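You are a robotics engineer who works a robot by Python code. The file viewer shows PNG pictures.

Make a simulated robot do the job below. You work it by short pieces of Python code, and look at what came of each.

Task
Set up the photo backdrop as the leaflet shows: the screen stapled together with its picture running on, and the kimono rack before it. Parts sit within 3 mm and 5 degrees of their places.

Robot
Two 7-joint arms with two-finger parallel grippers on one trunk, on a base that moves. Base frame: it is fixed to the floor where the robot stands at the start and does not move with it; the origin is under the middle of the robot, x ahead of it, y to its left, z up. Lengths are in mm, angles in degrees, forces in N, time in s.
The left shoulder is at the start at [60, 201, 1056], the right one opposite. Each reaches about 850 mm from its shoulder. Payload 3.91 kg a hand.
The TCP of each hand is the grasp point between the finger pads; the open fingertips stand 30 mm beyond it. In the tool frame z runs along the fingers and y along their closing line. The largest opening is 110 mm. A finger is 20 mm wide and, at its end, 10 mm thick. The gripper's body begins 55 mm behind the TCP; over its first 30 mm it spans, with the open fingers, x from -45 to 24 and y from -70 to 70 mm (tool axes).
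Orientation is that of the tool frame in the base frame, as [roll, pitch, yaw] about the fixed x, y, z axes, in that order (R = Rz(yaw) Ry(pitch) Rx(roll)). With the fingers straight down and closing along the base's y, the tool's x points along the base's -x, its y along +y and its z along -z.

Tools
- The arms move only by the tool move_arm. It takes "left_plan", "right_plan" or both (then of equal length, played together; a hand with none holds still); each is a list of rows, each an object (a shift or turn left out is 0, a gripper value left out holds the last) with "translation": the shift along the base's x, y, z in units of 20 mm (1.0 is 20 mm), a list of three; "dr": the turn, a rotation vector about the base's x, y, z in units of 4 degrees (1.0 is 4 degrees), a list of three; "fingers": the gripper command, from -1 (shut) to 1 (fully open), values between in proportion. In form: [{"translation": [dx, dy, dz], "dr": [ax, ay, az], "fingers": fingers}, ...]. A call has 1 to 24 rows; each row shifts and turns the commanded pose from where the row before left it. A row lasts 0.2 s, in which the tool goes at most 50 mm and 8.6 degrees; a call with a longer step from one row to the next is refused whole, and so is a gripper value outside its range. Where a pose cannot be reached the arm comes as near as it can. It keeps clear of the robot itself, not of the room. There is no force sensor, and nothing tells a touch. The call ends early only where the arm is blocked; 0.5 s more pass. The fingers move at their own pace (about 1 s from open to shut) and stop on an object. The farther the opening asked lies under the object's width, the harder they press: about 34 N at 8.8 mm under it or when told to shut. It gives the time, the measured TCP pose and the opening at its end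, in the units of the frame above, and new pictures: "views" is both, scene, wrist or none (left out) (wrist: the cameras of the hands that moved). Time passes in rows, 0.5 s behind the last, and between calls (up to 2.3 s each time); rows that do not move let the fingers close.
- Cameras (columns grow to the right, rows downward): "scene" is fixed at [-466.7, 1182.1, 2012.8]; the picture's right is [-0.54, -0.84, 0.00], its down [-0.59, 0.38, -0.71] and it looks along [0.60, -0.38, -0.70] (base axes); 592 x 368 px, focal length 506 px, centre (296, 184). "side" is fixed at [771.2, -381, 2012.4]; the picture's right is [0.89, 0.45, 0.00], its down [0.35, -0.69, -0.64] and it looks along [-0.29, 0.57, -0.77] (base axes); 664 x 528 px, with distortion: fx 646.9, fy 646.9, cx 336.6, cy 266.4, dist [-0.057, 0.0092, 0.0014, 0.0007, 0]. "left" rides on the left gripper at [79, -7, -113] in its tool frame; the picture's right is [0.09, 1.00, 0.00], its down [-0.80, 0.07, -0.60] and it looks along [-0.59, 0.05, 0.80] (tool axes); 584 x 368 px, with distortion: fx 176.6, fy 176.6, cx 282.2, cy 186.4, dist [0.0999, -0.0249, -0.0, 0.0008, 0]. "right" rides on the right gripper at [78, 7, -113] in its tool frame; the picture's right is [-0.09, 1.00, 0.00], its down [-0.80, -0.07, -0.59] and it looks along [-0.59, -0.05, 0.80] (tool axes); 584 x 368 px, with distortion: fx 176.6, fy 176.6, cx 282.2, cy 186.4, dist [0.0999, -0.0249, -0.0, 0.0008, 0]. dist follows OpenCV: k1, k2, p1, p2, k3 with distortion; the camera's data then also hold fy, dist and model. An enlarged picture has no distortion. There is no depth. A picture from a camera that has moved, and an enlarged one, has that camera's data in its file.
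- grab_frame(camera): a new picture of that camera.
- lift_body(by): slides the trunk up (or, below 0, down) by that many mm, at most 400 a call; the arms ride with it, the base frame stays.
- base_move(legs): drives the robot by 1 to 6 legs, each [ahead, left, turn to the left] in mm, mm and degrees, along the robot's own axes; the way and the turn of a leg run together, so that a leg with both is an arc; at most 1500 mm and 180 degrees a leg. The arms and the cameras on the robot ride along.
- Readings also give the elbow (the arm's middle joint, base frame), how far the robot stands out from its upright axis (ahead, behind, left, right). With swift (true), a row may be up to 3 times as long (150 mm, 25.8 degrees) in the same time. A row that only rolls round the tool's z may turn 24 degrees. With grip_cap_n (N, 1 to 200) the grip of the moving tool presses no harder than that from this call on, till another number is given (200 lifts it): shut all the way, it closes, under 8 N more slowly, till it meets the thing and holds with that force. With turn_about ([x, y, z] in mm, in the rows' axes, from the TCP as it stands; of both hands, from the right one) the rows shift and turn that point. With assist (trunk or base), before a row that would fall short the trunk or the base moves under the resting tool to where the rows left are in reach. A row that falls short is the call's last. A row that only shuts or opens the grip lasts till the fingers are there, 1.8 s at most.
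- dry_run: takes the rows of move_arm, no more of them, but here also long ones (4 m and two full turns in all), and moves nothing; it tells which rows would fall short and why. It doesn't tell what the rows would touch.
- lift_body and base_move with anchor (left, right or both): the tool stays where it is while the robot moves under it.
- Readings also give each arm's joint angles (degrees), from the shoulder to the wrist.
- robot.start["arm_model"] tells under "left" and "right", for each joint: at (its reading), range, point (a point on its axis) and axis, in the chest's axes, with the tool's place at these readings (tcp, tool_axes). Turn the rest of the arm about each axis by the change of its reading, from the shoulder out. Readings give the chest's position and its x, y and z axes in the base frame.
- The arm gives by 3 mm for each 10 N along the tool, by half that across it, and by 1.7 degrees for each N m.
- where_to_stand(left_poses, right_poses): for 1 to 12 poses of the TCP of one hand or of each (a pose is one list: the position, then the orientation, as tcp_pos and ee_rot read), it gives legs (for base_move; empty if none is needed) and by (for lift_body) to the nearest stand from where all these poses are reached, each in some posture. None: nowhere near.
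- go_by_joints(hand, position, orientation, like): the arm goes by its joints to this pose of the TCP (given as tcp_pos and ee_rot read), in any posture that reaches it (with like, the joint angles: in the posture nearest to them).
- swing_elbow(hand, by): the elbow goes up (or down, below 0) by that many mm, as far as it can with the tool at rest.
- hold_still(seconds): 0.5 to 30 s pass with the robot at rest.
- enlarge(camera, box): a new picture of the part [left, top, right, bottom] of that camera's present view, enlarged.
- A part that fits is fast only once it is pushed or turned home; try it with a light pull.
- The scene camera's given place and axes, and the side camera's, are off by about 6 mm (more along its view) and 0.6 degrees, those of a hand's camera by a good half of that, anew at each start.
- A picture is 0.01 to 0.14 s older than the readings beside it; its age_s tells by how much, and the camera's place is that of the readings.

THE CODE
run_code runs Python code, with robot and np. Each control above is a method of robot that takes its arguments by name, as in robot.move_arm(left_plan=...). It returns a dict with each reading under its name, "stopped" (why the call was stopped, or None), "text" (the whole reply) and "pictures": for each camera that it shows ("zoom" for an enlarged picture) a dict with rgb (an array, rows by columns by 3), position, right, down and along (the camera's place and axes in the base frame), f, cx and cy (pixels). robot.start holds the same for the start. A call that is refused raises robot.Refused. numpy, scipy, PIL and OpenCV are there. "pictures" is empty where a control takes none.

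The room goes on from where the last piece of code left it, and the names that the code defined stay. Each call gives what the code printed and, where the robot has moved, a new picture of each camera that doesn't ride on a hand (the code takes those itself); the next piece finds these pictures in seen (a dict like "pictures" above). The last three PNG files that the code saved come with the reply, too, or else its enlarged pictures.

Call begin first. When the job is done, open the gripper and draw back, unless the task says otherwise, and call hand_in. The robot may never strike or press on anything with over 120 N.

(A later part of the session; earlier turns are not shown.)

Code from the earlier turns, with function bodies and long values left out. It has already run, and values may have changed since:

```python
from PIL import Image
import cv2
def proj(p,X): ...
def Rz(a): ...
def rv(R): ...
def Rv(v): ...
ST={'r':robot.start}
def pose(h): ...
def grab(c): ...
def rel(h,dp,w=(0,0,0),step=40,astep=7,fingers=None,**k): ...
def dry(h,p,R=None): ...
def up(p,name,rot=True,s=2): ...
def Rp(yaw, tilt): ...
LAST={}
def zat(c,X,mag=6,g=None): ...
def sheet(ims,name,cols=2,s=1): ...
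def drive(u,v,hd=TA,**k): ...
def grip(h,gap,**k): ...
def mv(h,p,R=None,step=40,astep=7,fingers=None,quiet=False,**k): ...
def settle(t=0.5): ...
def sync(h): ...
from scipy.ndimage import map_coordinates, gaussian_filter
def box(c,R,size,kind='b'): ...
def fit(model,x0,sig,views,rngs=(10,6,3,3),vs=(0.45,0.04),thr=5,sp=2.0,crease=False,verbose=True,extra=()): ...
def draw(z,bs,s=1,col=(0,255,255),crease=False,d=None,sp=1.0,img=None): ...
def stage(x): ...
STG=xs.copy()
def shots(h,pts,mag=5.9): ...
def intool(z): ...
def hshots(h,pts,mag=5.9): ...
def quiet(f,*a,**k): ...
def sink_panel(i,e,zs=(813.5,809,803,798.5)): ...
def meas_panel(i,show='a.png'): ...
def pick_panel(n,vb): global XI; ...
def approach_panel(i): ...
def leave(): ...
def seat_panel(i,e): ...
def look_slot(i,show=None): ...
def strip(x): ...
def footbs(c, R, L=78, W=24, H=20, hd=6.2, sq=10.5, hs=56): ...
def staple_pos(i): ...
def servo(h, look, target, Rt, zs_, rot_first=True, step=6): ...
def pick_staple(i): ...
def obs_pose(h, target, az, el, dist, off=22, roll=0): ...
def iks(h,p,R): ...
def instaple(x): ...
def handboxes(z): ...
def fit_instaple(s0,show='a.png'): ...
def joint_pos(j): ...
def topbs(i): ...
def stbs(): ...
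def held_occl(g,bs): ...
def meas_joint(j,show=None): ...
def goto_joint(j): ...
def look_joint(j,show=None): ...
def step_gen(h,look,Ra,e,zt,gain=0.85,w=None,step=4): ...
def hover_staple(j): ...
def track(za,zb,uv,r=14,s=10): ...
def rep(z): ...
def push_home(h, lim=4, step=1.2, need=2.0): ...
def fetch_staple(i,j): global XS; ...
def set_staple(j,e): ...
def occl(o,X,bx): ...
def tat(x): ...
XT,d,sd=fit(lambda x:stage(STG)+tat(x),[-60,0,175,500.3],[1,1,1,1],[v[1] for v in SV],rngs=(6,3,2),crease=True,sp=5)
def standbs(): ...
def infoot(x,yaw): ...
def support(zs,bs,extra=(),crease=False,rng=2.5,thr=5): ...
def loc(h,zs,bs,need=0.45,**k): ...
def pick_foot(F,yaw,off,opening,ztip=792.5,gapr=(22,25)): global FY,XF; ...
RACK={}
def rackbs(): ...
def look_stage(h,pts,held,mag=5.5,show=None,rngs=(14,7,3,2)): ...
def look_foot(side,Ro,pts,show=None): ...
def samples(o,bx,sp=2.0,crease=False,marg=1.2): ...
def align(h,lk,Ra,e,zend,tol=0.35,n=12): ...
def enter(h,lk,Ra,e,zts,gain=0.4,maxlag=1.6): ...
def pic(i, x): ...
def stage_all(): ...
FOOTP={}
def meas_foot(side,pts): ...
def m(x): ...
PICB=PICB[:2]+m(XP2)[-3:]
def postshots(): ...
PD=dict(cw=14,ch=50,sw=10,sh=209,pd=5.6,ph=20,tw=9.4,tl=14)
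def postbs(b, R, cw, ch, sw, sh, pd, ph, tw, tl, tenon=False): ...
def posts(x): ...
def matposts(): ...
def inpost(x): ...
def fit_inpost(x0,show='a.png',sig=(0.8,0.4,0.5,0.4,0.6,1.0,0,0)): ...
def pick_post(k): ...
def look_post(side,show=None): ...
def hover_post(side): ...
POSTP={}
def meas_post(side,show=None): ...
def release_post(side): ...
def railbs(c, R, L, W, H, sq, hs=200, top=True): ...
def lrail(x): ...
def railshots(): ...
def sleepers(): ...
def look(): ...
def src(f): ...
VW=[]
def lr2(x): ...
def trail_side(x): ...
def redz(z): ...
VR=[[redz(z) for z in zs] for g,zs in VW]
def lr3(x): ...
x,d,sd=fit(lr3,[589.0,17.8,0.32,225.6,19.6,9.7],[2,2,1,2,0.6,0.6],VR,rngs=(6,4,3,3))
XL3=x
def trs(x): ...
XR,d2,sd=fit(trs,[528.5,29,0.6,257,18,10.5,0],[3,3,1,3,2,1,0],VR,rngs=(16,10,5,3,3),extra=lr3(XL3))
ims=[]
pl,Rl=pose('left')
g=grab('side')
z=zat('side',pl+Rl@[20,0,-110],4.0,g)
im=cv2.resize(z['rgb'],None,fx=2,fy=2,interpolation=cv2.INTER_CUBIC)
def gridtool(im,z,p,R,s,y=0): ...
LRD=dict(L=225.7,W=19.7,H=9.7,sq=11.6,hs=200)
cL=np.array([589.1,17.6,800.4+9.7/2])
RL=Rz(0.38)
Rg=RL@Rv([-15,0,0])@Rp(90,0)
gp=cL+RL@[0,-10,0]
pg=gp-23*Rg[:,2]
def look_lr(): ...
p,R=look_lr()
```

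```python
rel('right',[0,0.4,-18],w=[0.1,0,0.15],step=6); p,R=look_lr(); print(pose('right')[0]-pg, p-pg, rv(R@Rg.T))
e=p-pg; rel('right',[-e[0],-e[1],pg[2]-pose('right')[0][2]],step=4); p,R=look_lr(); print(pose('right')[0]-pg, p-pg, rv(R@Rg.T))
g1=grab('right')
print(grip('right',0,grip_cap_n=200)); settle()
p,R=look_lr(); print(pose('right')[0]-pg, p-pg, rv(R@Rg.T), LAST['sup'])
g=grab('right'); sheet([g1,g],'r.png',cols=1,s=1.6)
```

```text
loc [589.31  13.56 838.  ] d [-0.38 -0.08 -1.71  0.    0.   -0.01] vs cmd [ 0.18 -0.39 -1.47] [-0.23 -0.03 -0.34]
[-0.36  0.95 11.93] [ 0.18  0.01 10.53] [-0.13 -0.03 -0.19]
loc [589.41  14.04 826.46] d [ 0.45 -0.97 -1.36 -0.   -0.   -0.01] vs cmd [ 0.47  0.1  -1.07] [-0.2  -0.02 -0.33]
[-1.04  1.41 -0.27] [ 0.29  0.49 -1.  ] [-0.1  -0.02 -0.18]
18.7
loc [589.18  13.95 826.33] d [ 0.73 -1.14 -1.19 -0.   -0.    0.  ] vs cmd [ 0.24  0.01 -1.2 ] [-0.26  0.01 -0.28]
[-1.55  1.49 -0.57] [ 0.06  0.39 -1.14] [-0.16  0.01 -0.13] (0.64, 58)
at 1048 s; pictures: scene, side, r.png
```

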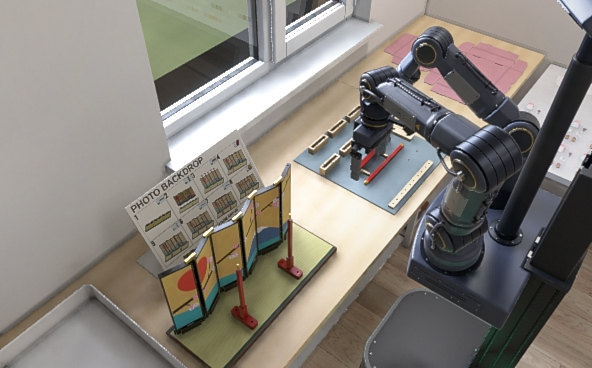

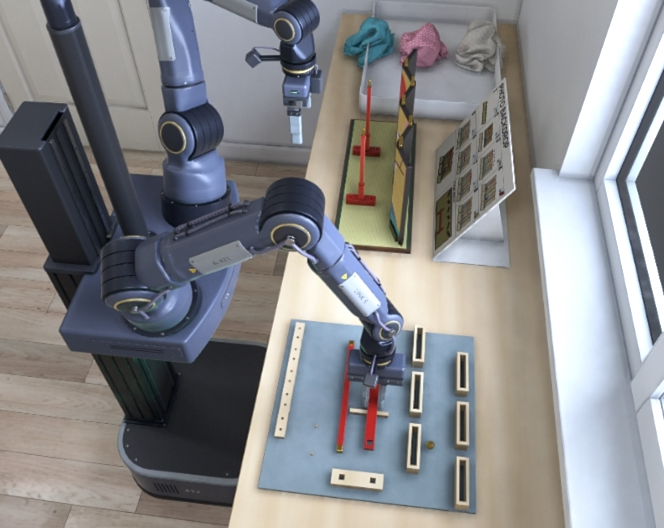

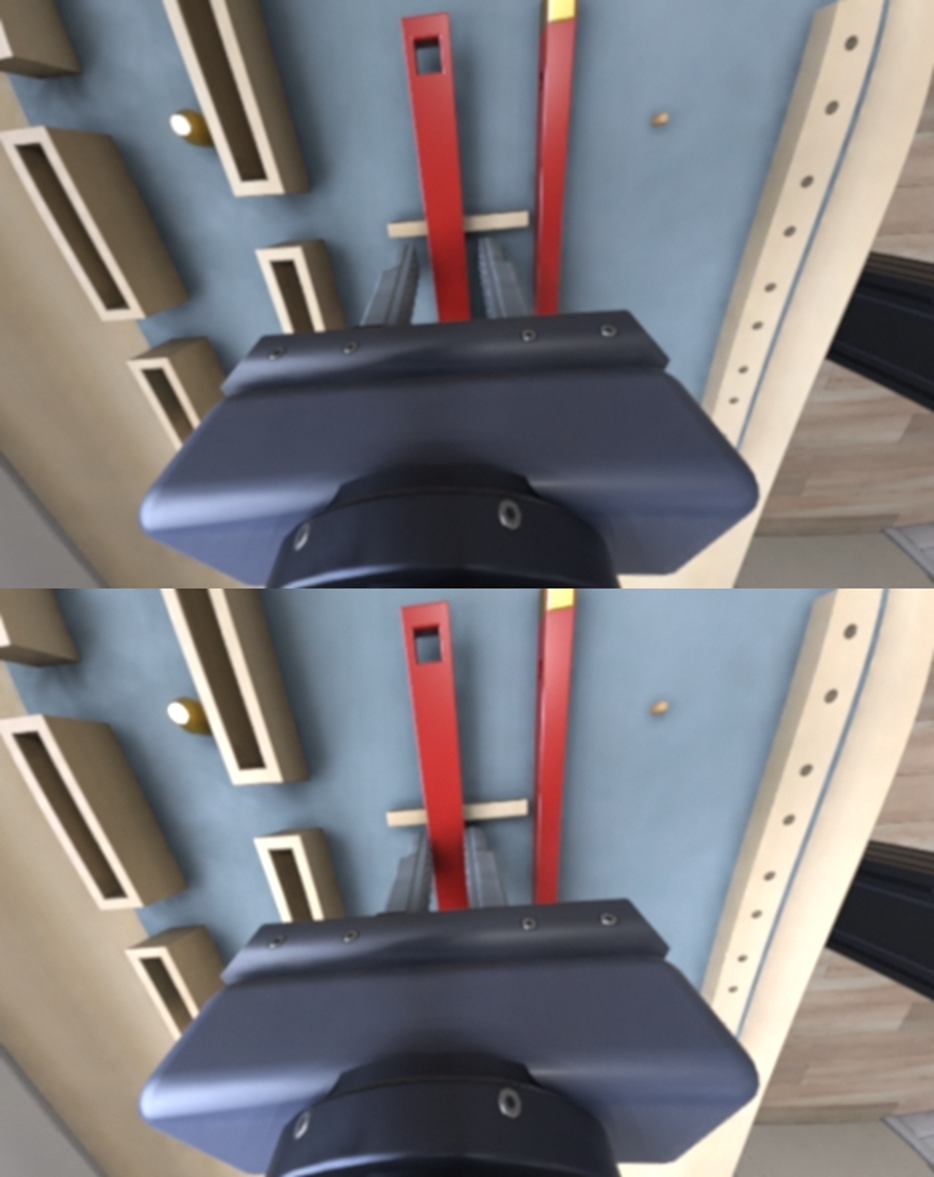

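```python
pgr=p.copy(); pgr[2]+=0.4; Rgr=R.copy()
HC=Rgr.T@(cL-pgr); HR=Rgr.T@RL; print(HC,HR)
sync('right')
rel('right',[0,0,12],step=3); rel('right',[0,0,60],step=12); settle(); print(ST['r']['right_finger_gap'])
def held_lr(x,HC=HC,HR=HR): return railbs(HC+HR@x[:3],HR@Rv(x[3:6]),**LRD)
def meas_held(show=None):
    g,zs=hshots('right',[HC+HR@[0,-95,5],HC+HR@[0,-40,5],HC+HR@[0,10,5]],5.5); zs=[intool(redz(z)) for z in zs]
    x,d,sd=fit(held_lr,np.zeros(6),[0.5,1,0.5,0.5,0.3,0.5],[zs],vs=None,rngs=(8,4,3,2))
    if show: sheet([draw(z,held_lr(x),1.3,sp=2) for z in zs],show)
    return x
xh=meas_held('r.png')
```

```text
[-9.14  0.06 19.78] [[-0.   -0.97  0.26]
 [-1.    0.    0.  ]
 [-0.   -0.26 -0.97]]
18.7
fit [-0.1  -0.26  0.16 -0.09 -0.01  0.05] 
 sd [0.13 0.2  0.45 0.39 0.3  0.1 ] n 48 med 0.44 inl 0.77
at 1051 s; pictures: scene, side, r.png
```

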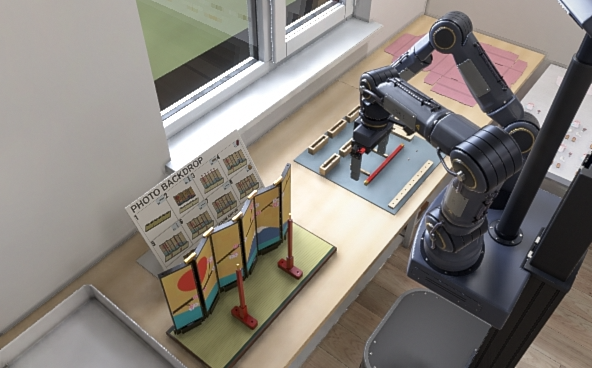

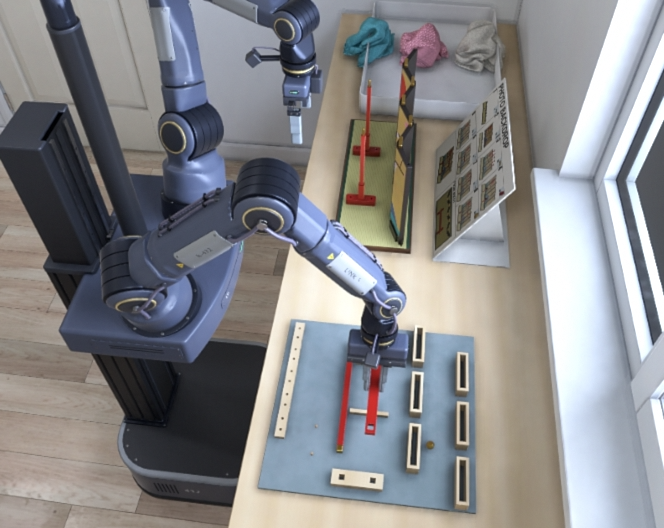

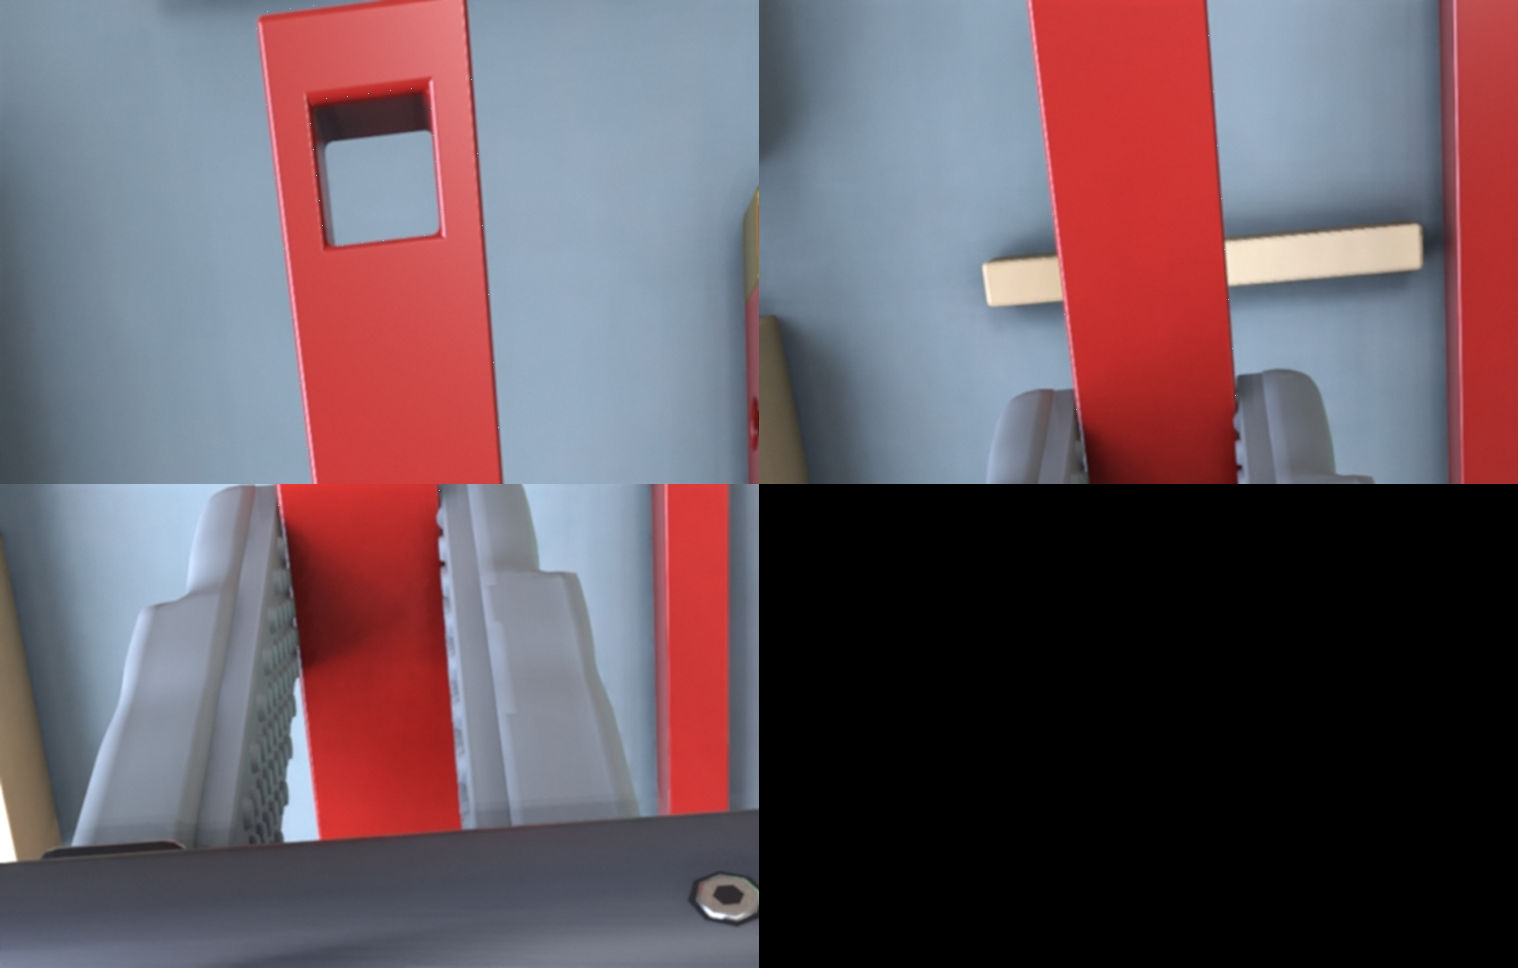

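```python
HC=HC+HR@xh[:3]; HR=HR@Rv(xh[3:])
sync('right')
mv('right',[540,40,1000],Rg,step=25)
mv('right',[470,95,1150],Rg,step=25)
drive(30,800); sync('right'); sync('left'); settle()
print(pose('right')[0],pose('left')[0],ST['r']['right_finger_gap'])
up(grab('right'),'r.png')
```

```text
right at [539.61  41.12 999.7 ] err [-0.39  1.12 -0.3 ] [ 0.2   0.1  -0.01] q [-26.  36. -20. 104. -29.  51. -61.]
right at [ 471.13   97.12 1148.8 ] err [ 1.13  2.12 -1.2 ] [ 0.2   0.1  -0.01] q [-41.  18. -15. 103. -27.  78. -54.]
base (array([ 26.87, 802.72]), 20.8)
[ 414.17  658.13 1150.1 ] [ 331.78 1001.31 1199.3 ] 18.7
at 1058 s; pictures: scene, side, r.png
```

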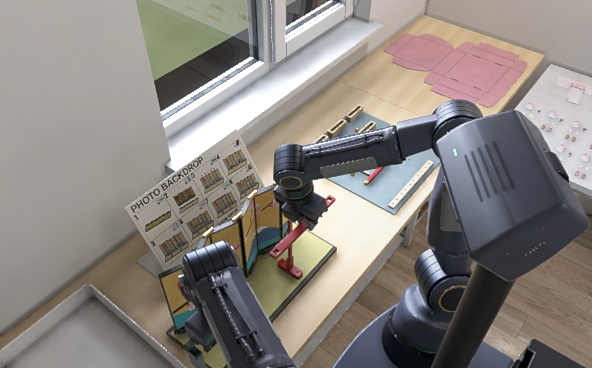

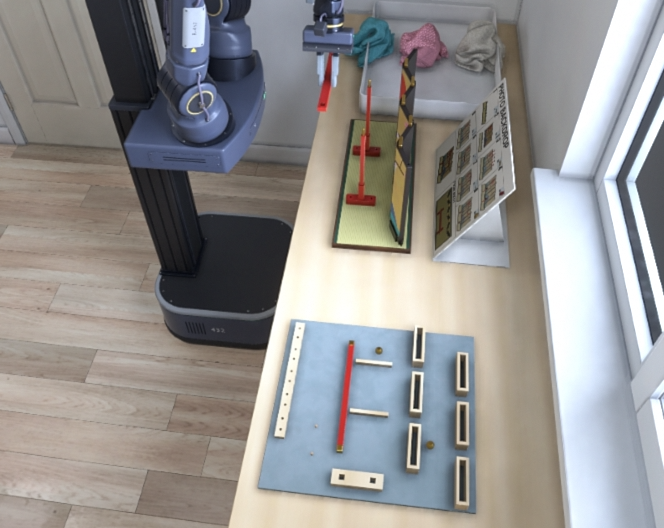

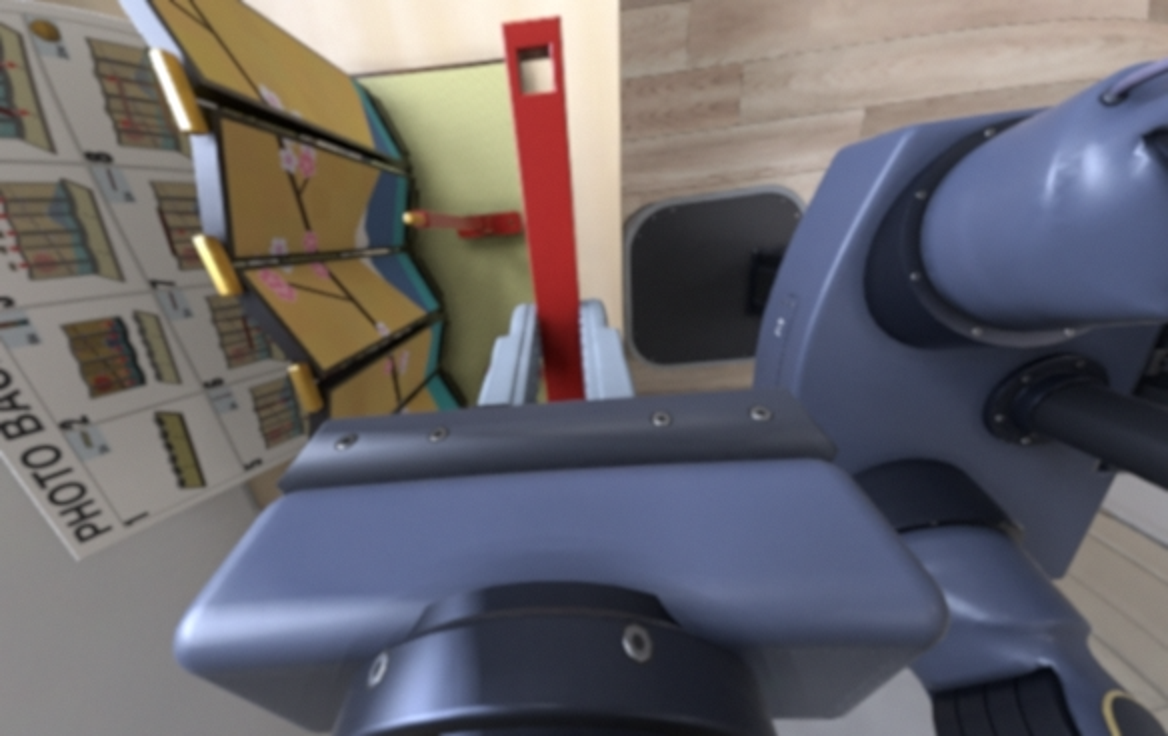

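```python
def tip(s): b,R=POSTP[s]; return b+R[:,2]*(PD['sh']+PD['ph'])
def rail_target(z,du=0):
    a,b=tip('R'),tip('L'); yaw=-np.degrees(np.arctan2(b[0]-a[0],b[1]-a[1])); Rr=Rz(yaw); c=(a+b)/2; c[2]=z; c[0]+=du
    Rt=Rr@HR.T; return c-Rt@HC,Rt
print(tip('R'),tip('L'))
p,Rt=rail_target(1080,-30); mv('right',p,Rt,step=20)
print(dry('right',rail_target(869.5)[0],Rt)[:600])
mv('left',[470,960,1150],Rp(0,0),step=25)
mv('left',[530,925,1095],Rp(0,0),step=15); settle()
sheet([grab('right'),grab('left')],'r.png',cols=1,s=1.8)
```

```text
[ 506.34  597.32 1044.72] [ 503.47  796.5  1044.66]
right at [ 473.54  694.95 1101.2 ] err [-1.57  1.46 -0.12] [-0.13  0.08  0.03] q [-38.  32. -14.  94. -26.  72. -54.]
every row is in reach
left at [ 471.02  961.38 1149.7 ] err [ 1.02  1.38 -0.3 ] [-0.1  0.2  0.2] q [-20.  20.  -4.  94. -19.  73.  22.]
left at [ 529.58  923.46 1095.6 ] err [-0.42 -1.54  0.6 ] [-0.1  0.1  0.2] q [-20.  34.  -4.  85. -18.  68.  24.]
at 1063 s; pictures: scene, side, r.png
```

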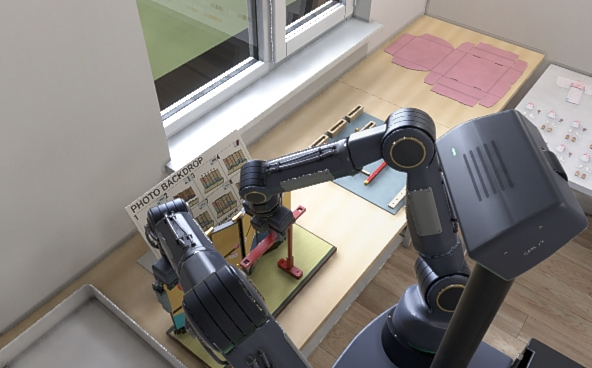

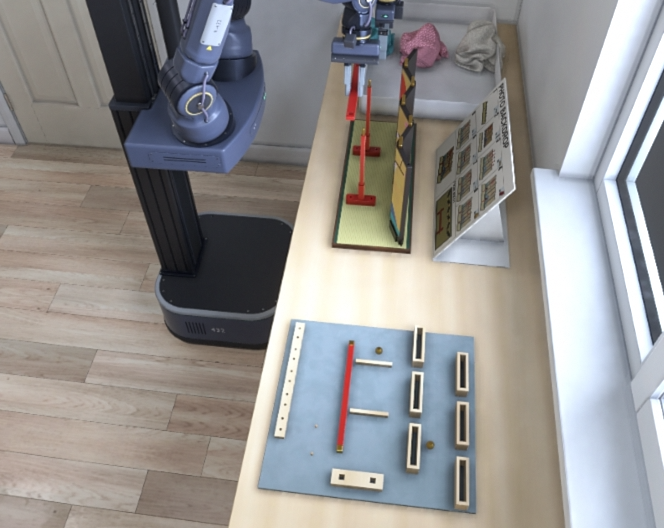

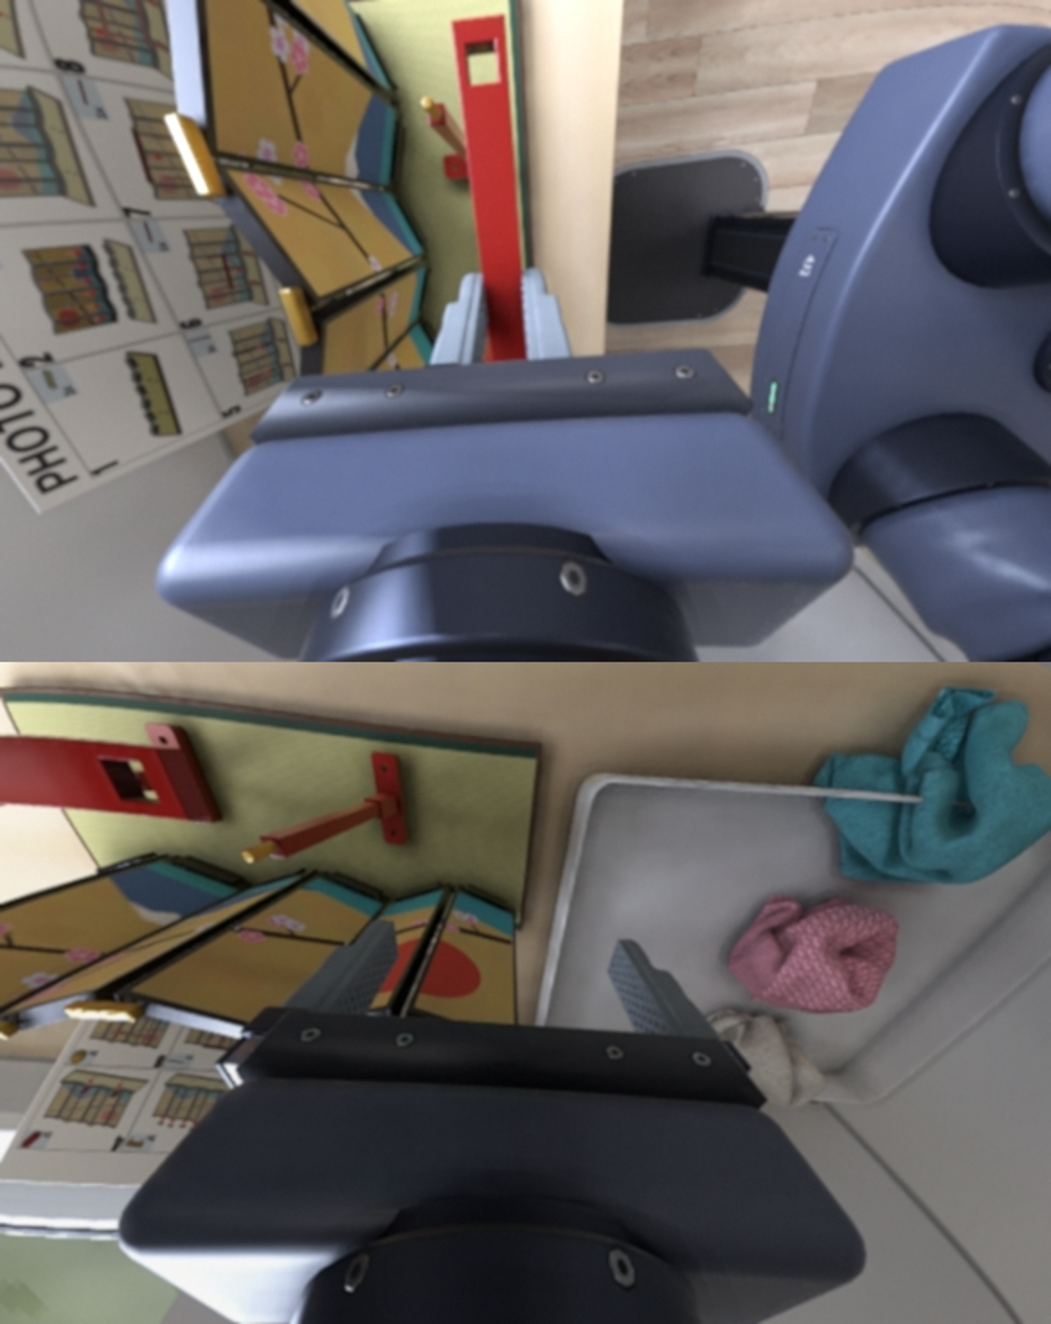

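```python
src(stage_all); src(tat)
def rail_now(p=None,R=None):
    if p is None: p,R=pose('right')
    return p+R@HC,R@HR
def viewsR(mag=5.9):
    c,Rr=rail_now(); g,zs=shots('right',[tip('R')-[0,0,10],FOOTP['R'][0],[590,620,830],[600,640,1055]],mag); return g,zs
def viewsL(mag=5.9):
    c,Rr=rail_now(); g,zs=shots('left',[(tip('L')+c+100*Rr[:,1])/2,FOOTP['L'][0]+[0,0,20],c+70*Rr[:,1],tip('L')-[0,0,80]],mag); return g,zs
gR,zR=viewsR(); gL,zL=viewsL()
c,Rr=rail_now()
bs=stage_all()+railbs(c,Rr,**LRD)
sheet([draw(z,bs,1.2,sp=2) for z in zR+zL],'r.png',cols=2)
```

```text
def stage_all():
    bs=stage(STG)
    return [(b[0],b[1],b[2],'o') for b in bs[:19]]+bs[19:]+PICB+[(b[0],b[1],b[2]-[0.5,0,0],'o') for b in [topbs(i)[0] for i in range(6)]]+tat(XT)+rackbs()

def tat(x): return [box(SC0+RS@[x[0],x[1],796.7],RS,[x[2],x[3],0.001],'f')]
at 1063 s; pictures: r.png
```

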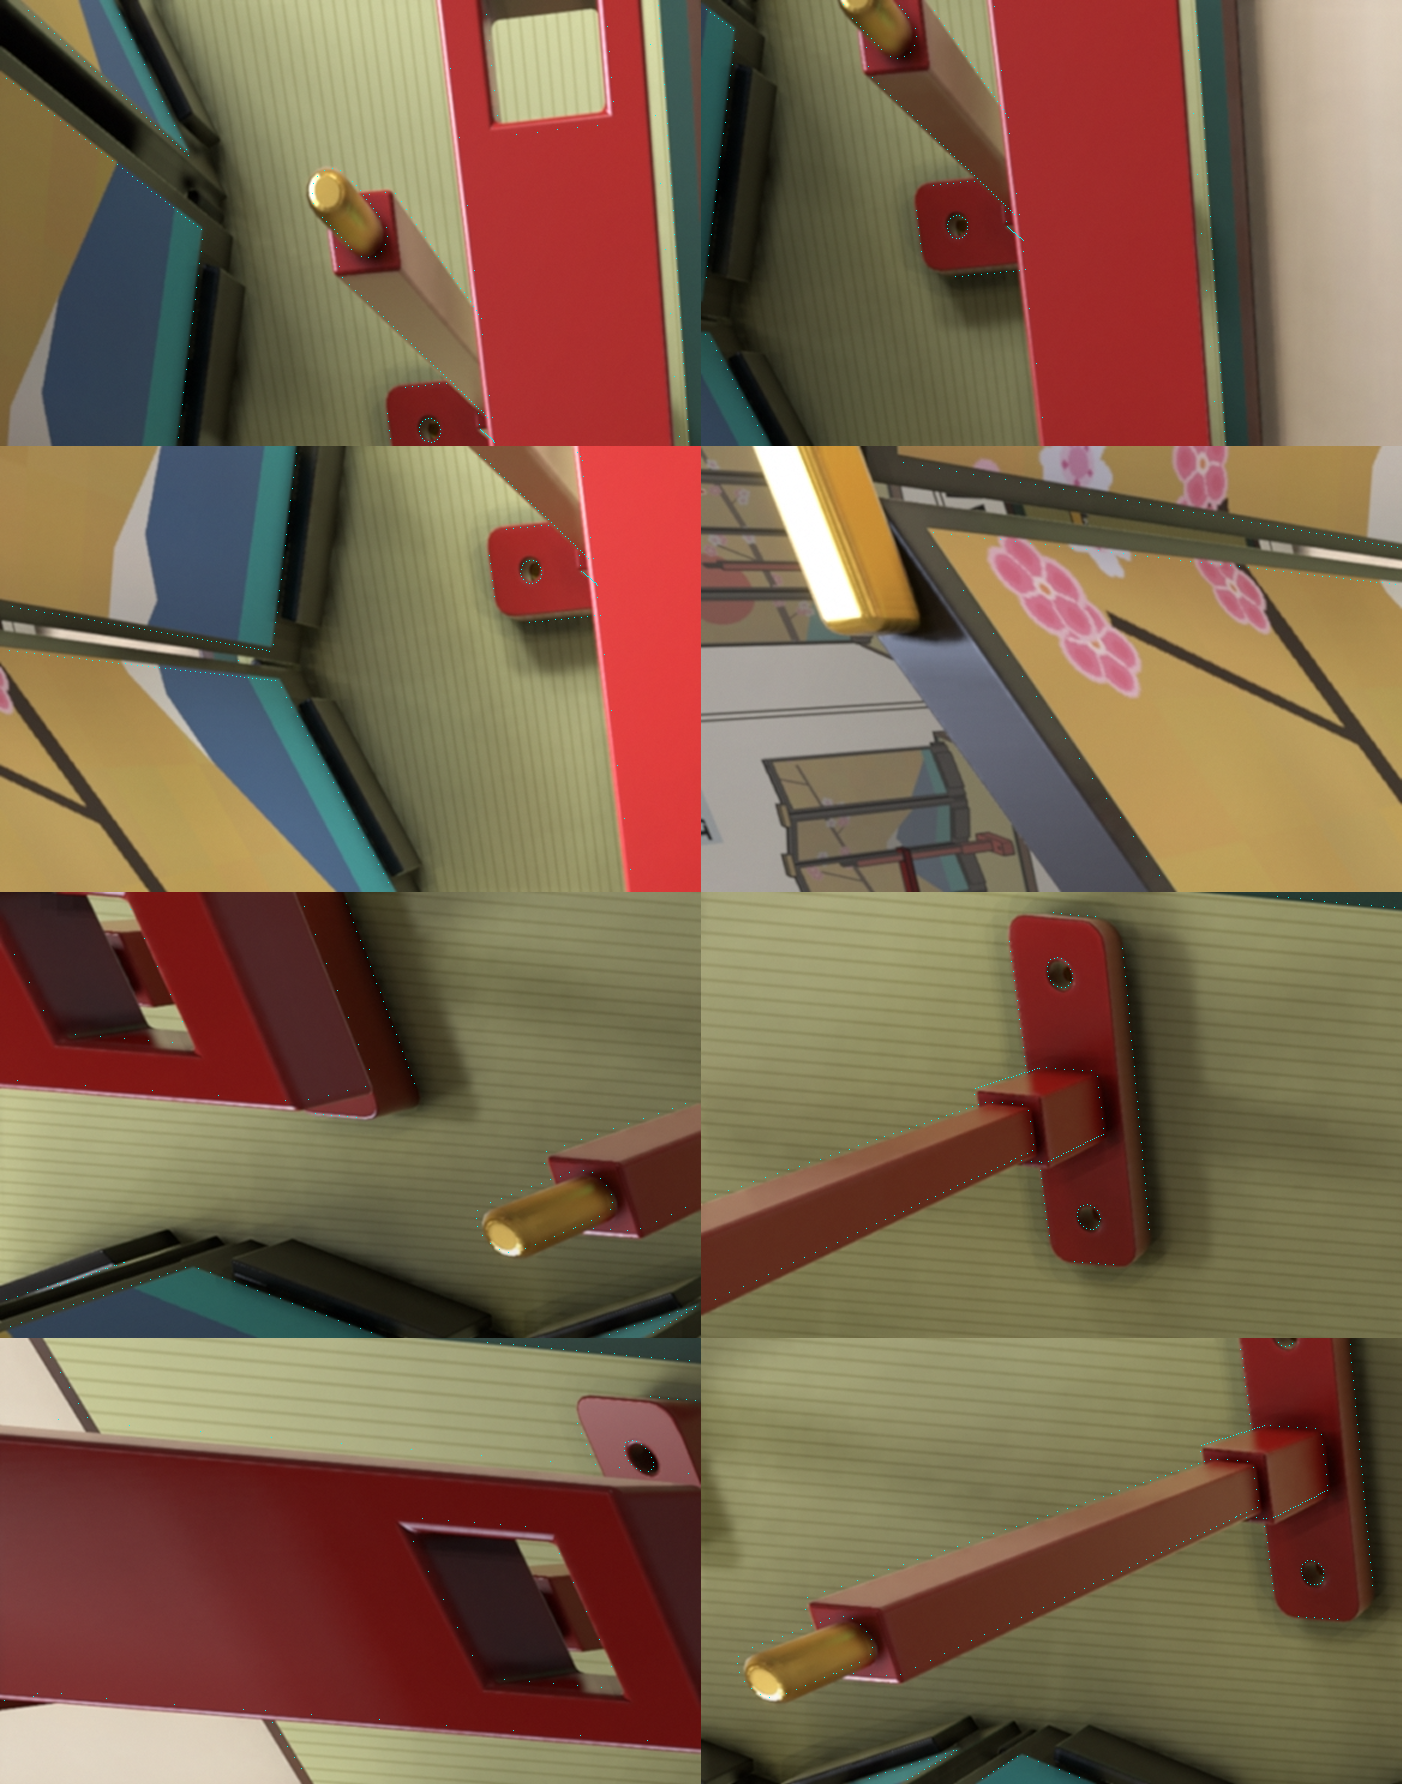

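```python
def stage_fixed():
    bs=stage(STG)
    return [(b[0],b[1],b[2],'o') for b in bs[:19]]+bs[19:]+PICB+[(b[0],b[1],b[2]-[0.5,0,0],'o') for b in [topbs(i)[0] for i in range(6)]]+tat(XT)
def post_tilt(s,t):
    b,R=POSTP[s]; return b,Rv([-np.degrees(t[1]/230),np.degrees(t[0]/230),0])@R
def rack_m(tR=(0,0),tL=(0,0)):
    return RACK['R'][:5]+postbs(*post_tilt('R',tR),**PD)+RACK['L'][:5]+postbs(*post_tilt('L',tL),**PD)
SF=stage_fixed()
def occl_rail(c,Rr,L=LRD['L'],W=LRD['W'],H=LRD['H']): return [box(c,Rr,[W+2.5,L+2.5,H+2.5],'o')]
VP=[(zR,occl_rail(c,Rr)),(zL,occl_rail(c,Rr))]
for zs,ex in VP:
    x,d,sd=fit(lambda x:SF+rack_m(x[:2],x[2:]),np.zeros(4),[1,1,1,1],[zs],rngs=(10,6,3,2),vs=(1.0,0.05),extra=ex,crease=False); print(d)
# a second view of each from elsewhere
p,Rt=rail_target(1065,35); mv('right',rail_target(1080,35)[0],Rt,step=15); mv('right',p,Rt,step=10)
mv('left',[500,900,1090],Rp(0,0),step=15); settle()
gR2,zR2=viewsR(); gL2,zL2=viewsL(); c2,Rr2=rail_now()
for zs in(zR2,zL2):
    x,d,sd=fit(lambda x:SF+rack_m(x[:2],x[2:]),np.zeros(4),[1,1,1,1],[zs],rngs=(10,6,3,2),vs=(1.0,0.05),extra=occl_rail(c2,Rr2)); print(d)
    if zs is zR2: ims=[draw(z,SF+rack_m(x[:2],x[2:]),1.2,d=d[0],sp=2) for z in zs[:2]]
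    else: ims+=[draw(z,SF+rack_m(x[:2],x[2:]),1.2,d=d[0],sp=2) for z in zs[:2]]
sheet(ims,'r.png')
```

```text
fit [0.7  0.63 0.   0.  ] 
 sd [0.17 0.15 1.   1.  ] n 784 med 0.56 inl 0.86
[[0.07 0.69 0.58 0.01 0.02 0.02]]
fit [0.   0.   0.38 0.39] 
 sd [1.   1.   0.2  0.27] n 700 med 0.60 inl 0.81
[[-0.69  0.25  0.63 -0.02 -0.01  0.02]]
right at [ 537.94  694.39 1101.2 ] err [-2.18  0.9  -0.12] [-0.13  0.08 -0.07] q [-32.  40. -14.  80. -25.  76. -60.]
right at [ 538.77  694.94 1086.8 ] err [-1.34  1.45  0.48] [-0.23 -0.02  0.06] q [-32.  41. -14.  81. -25.  73. -60.]
left at [ 498.83  898.9  1090.7 ] err [-1.17 -1.1   0.7 ] [-0.1 -0.   0.2] q [-23.  32.  -4.  92. -19.  65.  29.]
fit [1.02 0.19 0.   0.  ] 
 sd [0.18 0.16 1.   1.  ] n 945 med 0.63 inl 0.77
[[ 0.43  0.48 -0.76  0.02 -0.    0.05]]
fit [0.  0.  0.2 0.2] 
 sd [1.   1.   0.22 0.24] n 912 med 0.47 inl 0.79
[[-0.45 -0.42  1.26  0.   -0.02  0.07]]
at 1067 s; pictures: scene, side, r.png
```

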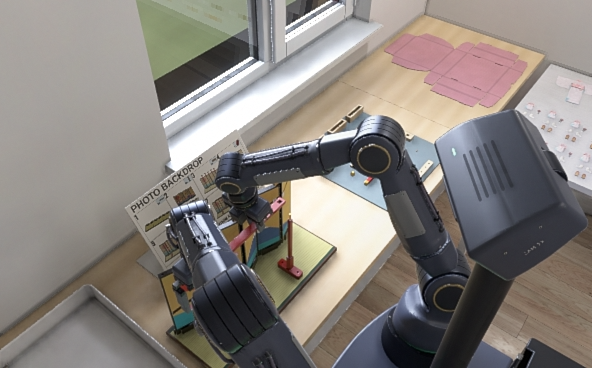

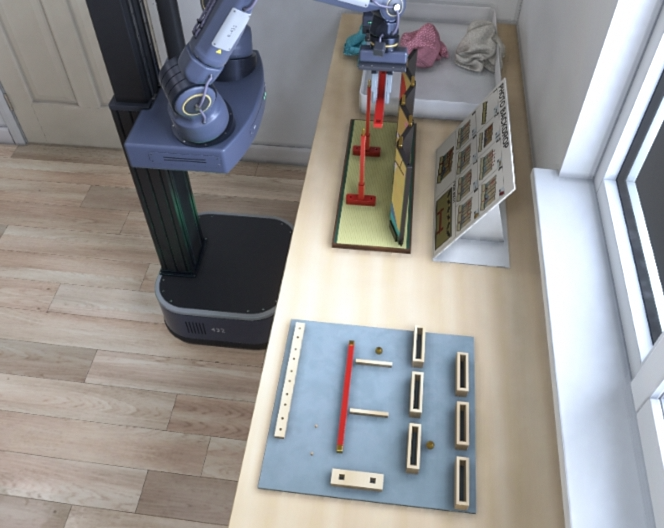

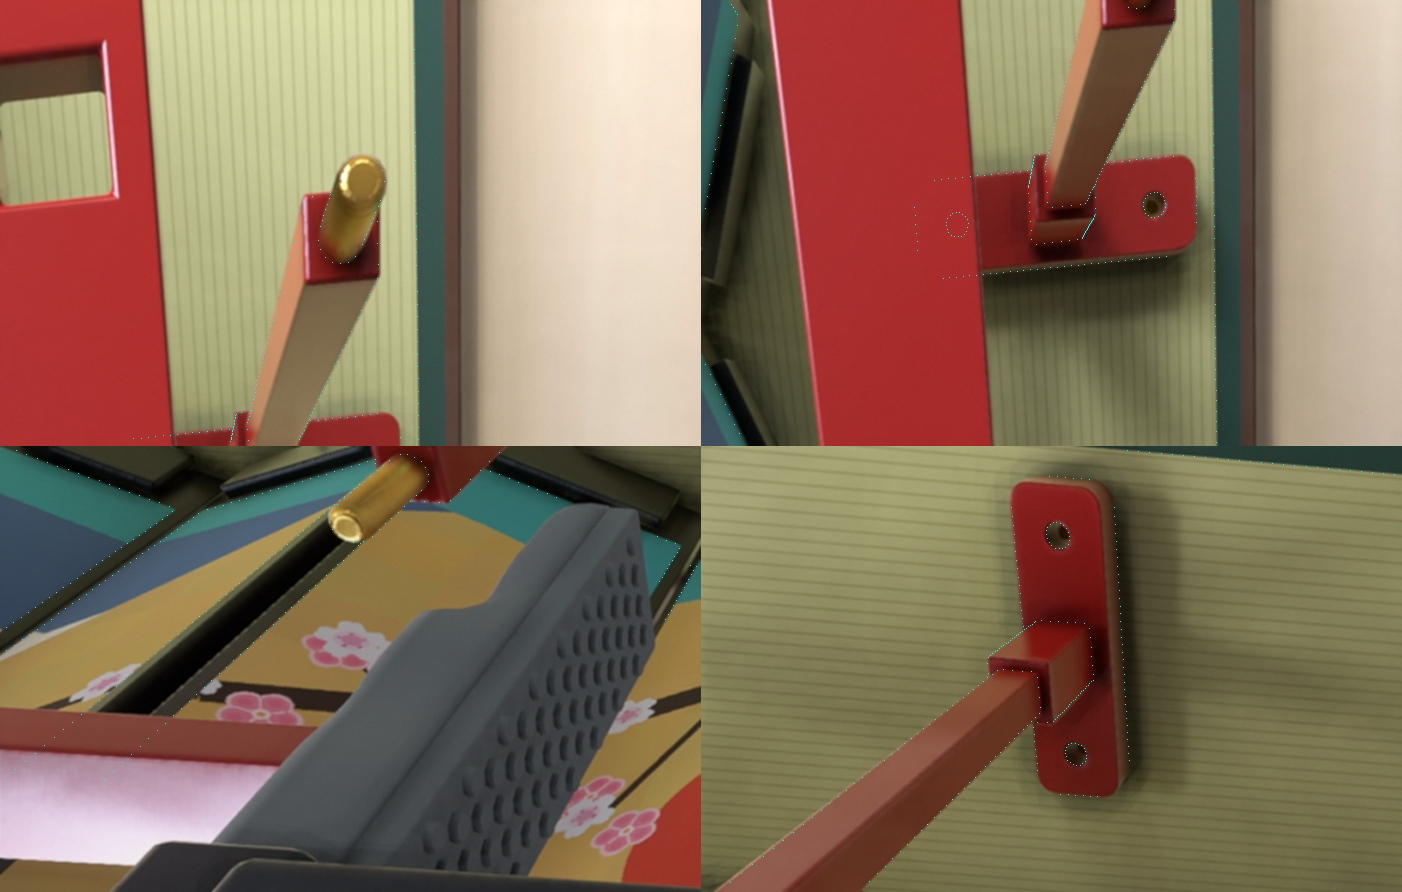

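```python
POSTP['R']=post_tilt('R',(0.85,0.4)); POSTP['L']=post_tilt('L',(0.3,0.3))
RK=rack_m(); RACK['R']=RK[:8]; RACK['L']=RK[8:]
print(tip('R'),tip('L'))
grip('left',30); mv('left',[530,910,1090],Rp(0,0),step=15)
p,Rt=rail_target(1065,0); mv('right',p,Rt,step=8)
def post_at(s,z):
    b,R=POSTP[s]; return b+R[:,2]*(z-b[2])/R[2,2]
RD=dict(LRD)
def rail_bs(c,Rr): return railbs(c,Rr,**RD)
def look2(show=None,left=True,extra_static=[]):
    settle(); c,Rr=rail_now(); ex=occl_rail(c,Rr,RD['L'],RD['W'],RD['H'])
    g,zs=shots('right',[c-100*Rr[:,1],FOOTP['R'][0],[590,620,830]],5.9)
    bs=SF+rackbs()+extra_static
    p,R=quiet(loc,'right',zs,bs,rngs=(10,5,3,2),vs=(1.0,0.05),extra=ex,setc=False); supR=LAST['sup']
    c,Rr=rail_now(p,R); n=c-100*Rr[:,1]; f=c+100*Rr[:,1]
    en=n-post_at('R',n[2]); ef=f-post_at('L',f[2]); ims=[draw(zs[0],bs+rail_bs(c,Rr),1.3,sp=2)]
    efl=None
    if left:
        g,zl=shots('left',[f-[0,0,8],FOOTP['L'][0]+[0,0,20],f-45*Rr[:,1],(f+FOOTP['L'][0])/2+[0,0,40]],5.9)
        pl,Rl=quiet(loc,'left',zl,bs,rngs=(10,5,3,2),vs=(1.0,0.05),extra=ex,setc=False)
        def m(x): Rq=Rz(x[3])@Rr; return rail_bs(f+x[:3]-100*Rq[:,1],Rq)
        x,d,sd=fit(m,np.zeros(4),[2,0.6,0.6,0.2],[[zl[0],zl[2]]],vs=None,rngs=(10,5,3,2),verbose=False,extra=[(b[0],b[1],b[2],'o') for b in RACK['L'][6:]])
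        efl=ef+x[:3]; ims+=[draw(z,bs+m(x),1.3,sp=2) for z in (zl[0],zl[2])]
    print('z %.1f/%.1f'%(n[2],f[2]),'near',en[:2],'far(kin)',ef[:2],'far(left)',None if efl is None else efl,'roll %.2f'%np.degrees(-Rr[2,0]),'sup',supR,LAST['sup'],'read z %.1f'%pose('right')[0][2])
    if show: sheet(ims,show)
    return c,Rr,en,ef,efl
c,Rr,en,ef,efl=look2('r.png')
```

```text
[ 507.19  597.72 1044.72] [ 503.77  796.8  1044.66]
left at [ 530.62  909.36 1090.8 ] err [ 0.62 -0.64  0.8 ] [-0.   0.1  0.1] q [-21.  35.  -4.  85. -18.  67.  25.]
right at [ 502.98  696.58 1086.7 ] err [-2.72  2.74  0.38] [-0.13 -0.02 -0.1 ] q [-34.  37. -14.  89. -26.  71. -56.]
z 1065.2/1064.8 near [-1.26  0.5 ] far(kin) [-1.16  1.4 ] far(left) [-1.51  1.6   0.08] roll -0.01 sup (0.91, 345) (0.78, 849) read z 1086.6
at 1072 s; pictures: scene, side, r.png
```

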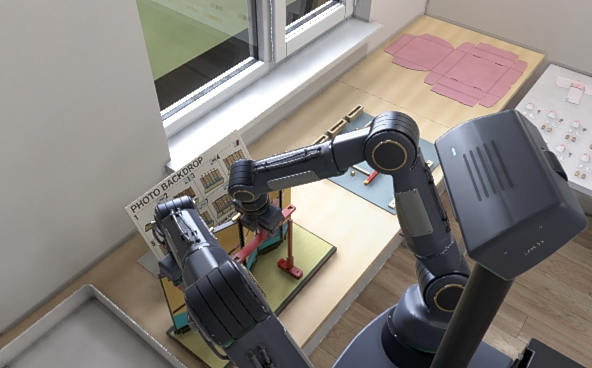

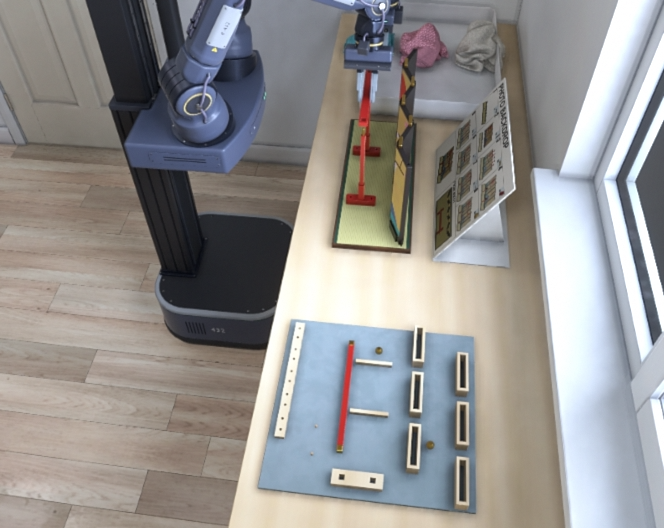

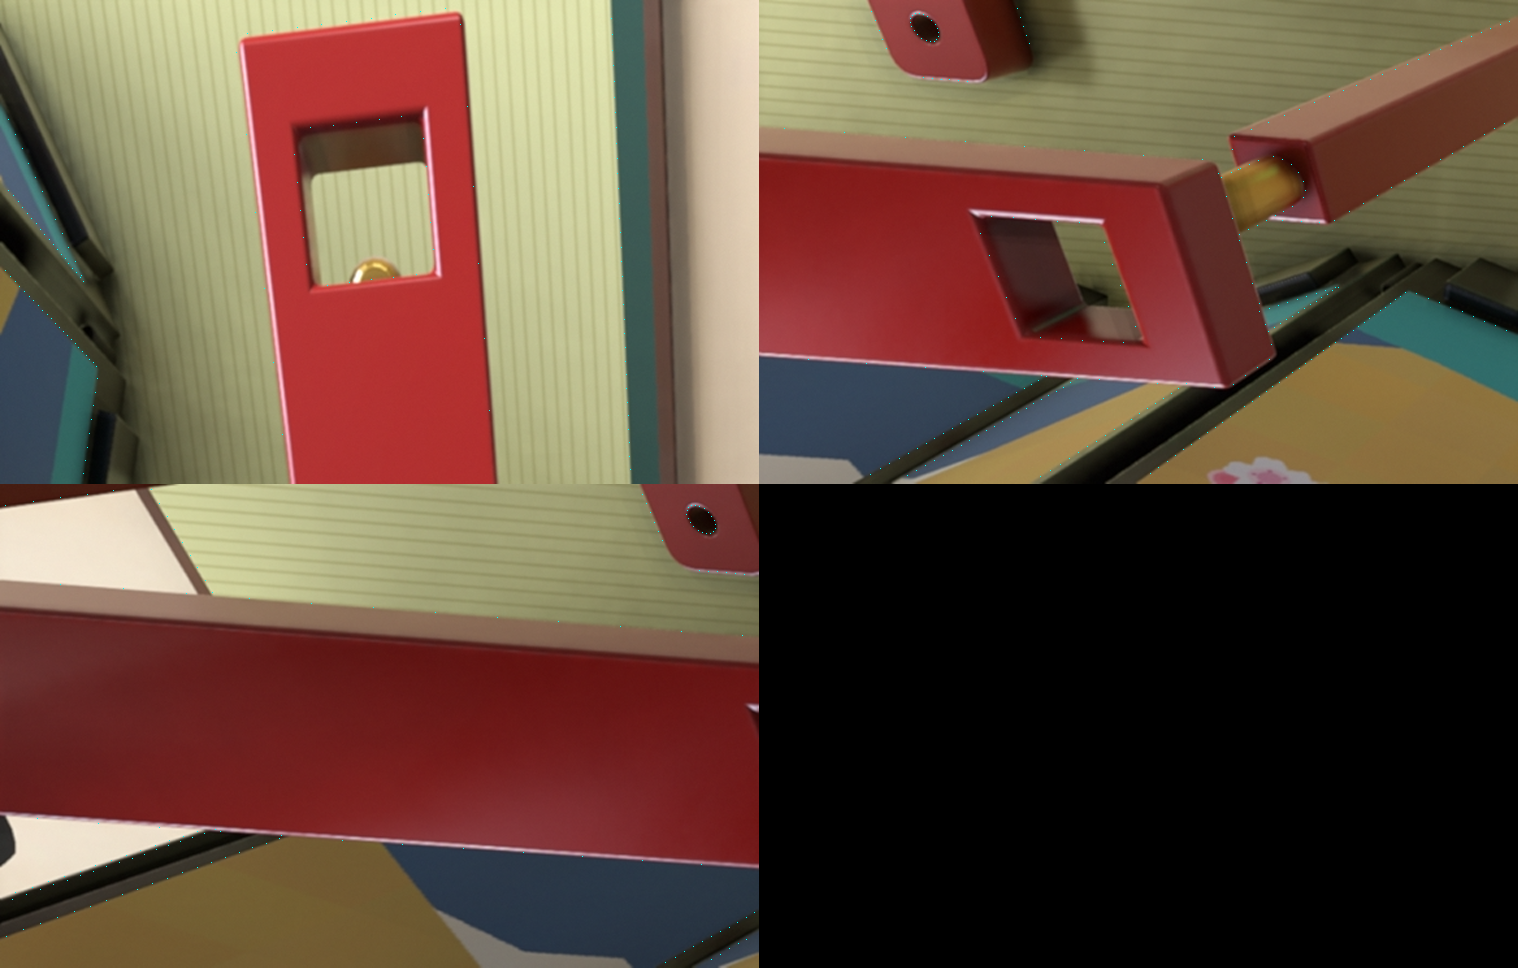

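```python
def rstep(zt,gain=0.85,yaw=True,show=None,left=True,step=4):
    global c,Rr,en,ef,efl
    f2=ef[:2] if efl is None else 0.35*ef[:2]+0.65*efl[:2]
    e=(en[:2]+f2)/2; dy=np.degrees((f2[0]-en[0])/200)   # far end too far in +u -> turn left
    w=[0,0,dy*0.8 if (yaw and abs(f2[0]-en[0])>0.35) else 0]
    z0=pose('right')[0][2]; dz=zt-c[2]
    rel('right',[-gain*e[0],-gain*e[1],dz],w=w,step=step)
    c,Rr,en,ef,efl=look2(show,left); lag=pose('right')[0][2]-z0-dz; print('    lag %.1f'%lag); return lag
for zt in(1057,1051.5): rstep(zt)
assert np.abs(en[:2]).max()<1.6 and np.abs(efl[:2]).max()<1.6
for zt in(1045,1039,1035,1032.5): rstep(zt,show='r.png')
```

```text
z 1056.7/1056.2 near [ 0.37 -0.54] far(kin) [0.73 0.36] far(left) [-0.22  0.31  0.29] roll 0.06 sup (0.93, 336) (0.77, 874) read z 1078.3
    lag -0.3
z 1051.5/1051.1 near [ 0.75 -0.02] far(kin) [0.98 0.87] far(left) [0.27 0.91 0.18] roll 0.05 sup (0.93, 322) (0.77, 844) read z 1072.9
    lag -0.5
z 1045.3/1045.0 near [-0.82 -0.66] far(kin) [-0.8   0.23] far(left) [-1.16  0.57  0.09] roll -0.01 sup (0.88, 307) (0.78, 886) read z 1066.6
    lag 0.0
z 1039.8/1039.5 near [ 1.   -0.67] far(kin) [1.29 0.22] far(left) [0.5  0.27 0.04] roll 0.04 sup (0.91, 301) (0.78, 881) read z 1060.0
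    lag -0.4
z 1034.9/1034.4 near [-0.5  -0.19] far(kin) [-0.33  0.7 ] far(left) [-0.81  0.65  0.32] roll 0.01 sup (0.9, 305) (0.77, 975) read z 1056.3
    lag 1.0
z 1033.6/1033.2 near [ 0.65 -0.19] far(kin) [0.7 0.7] far(left) [0.17 1.02 0.01] roll 0.05 sup (0.91, 302) (0.75, 966) read z 1056.2
    lag 2.0
at 1079 s; pictures: scene, side, r.png
```

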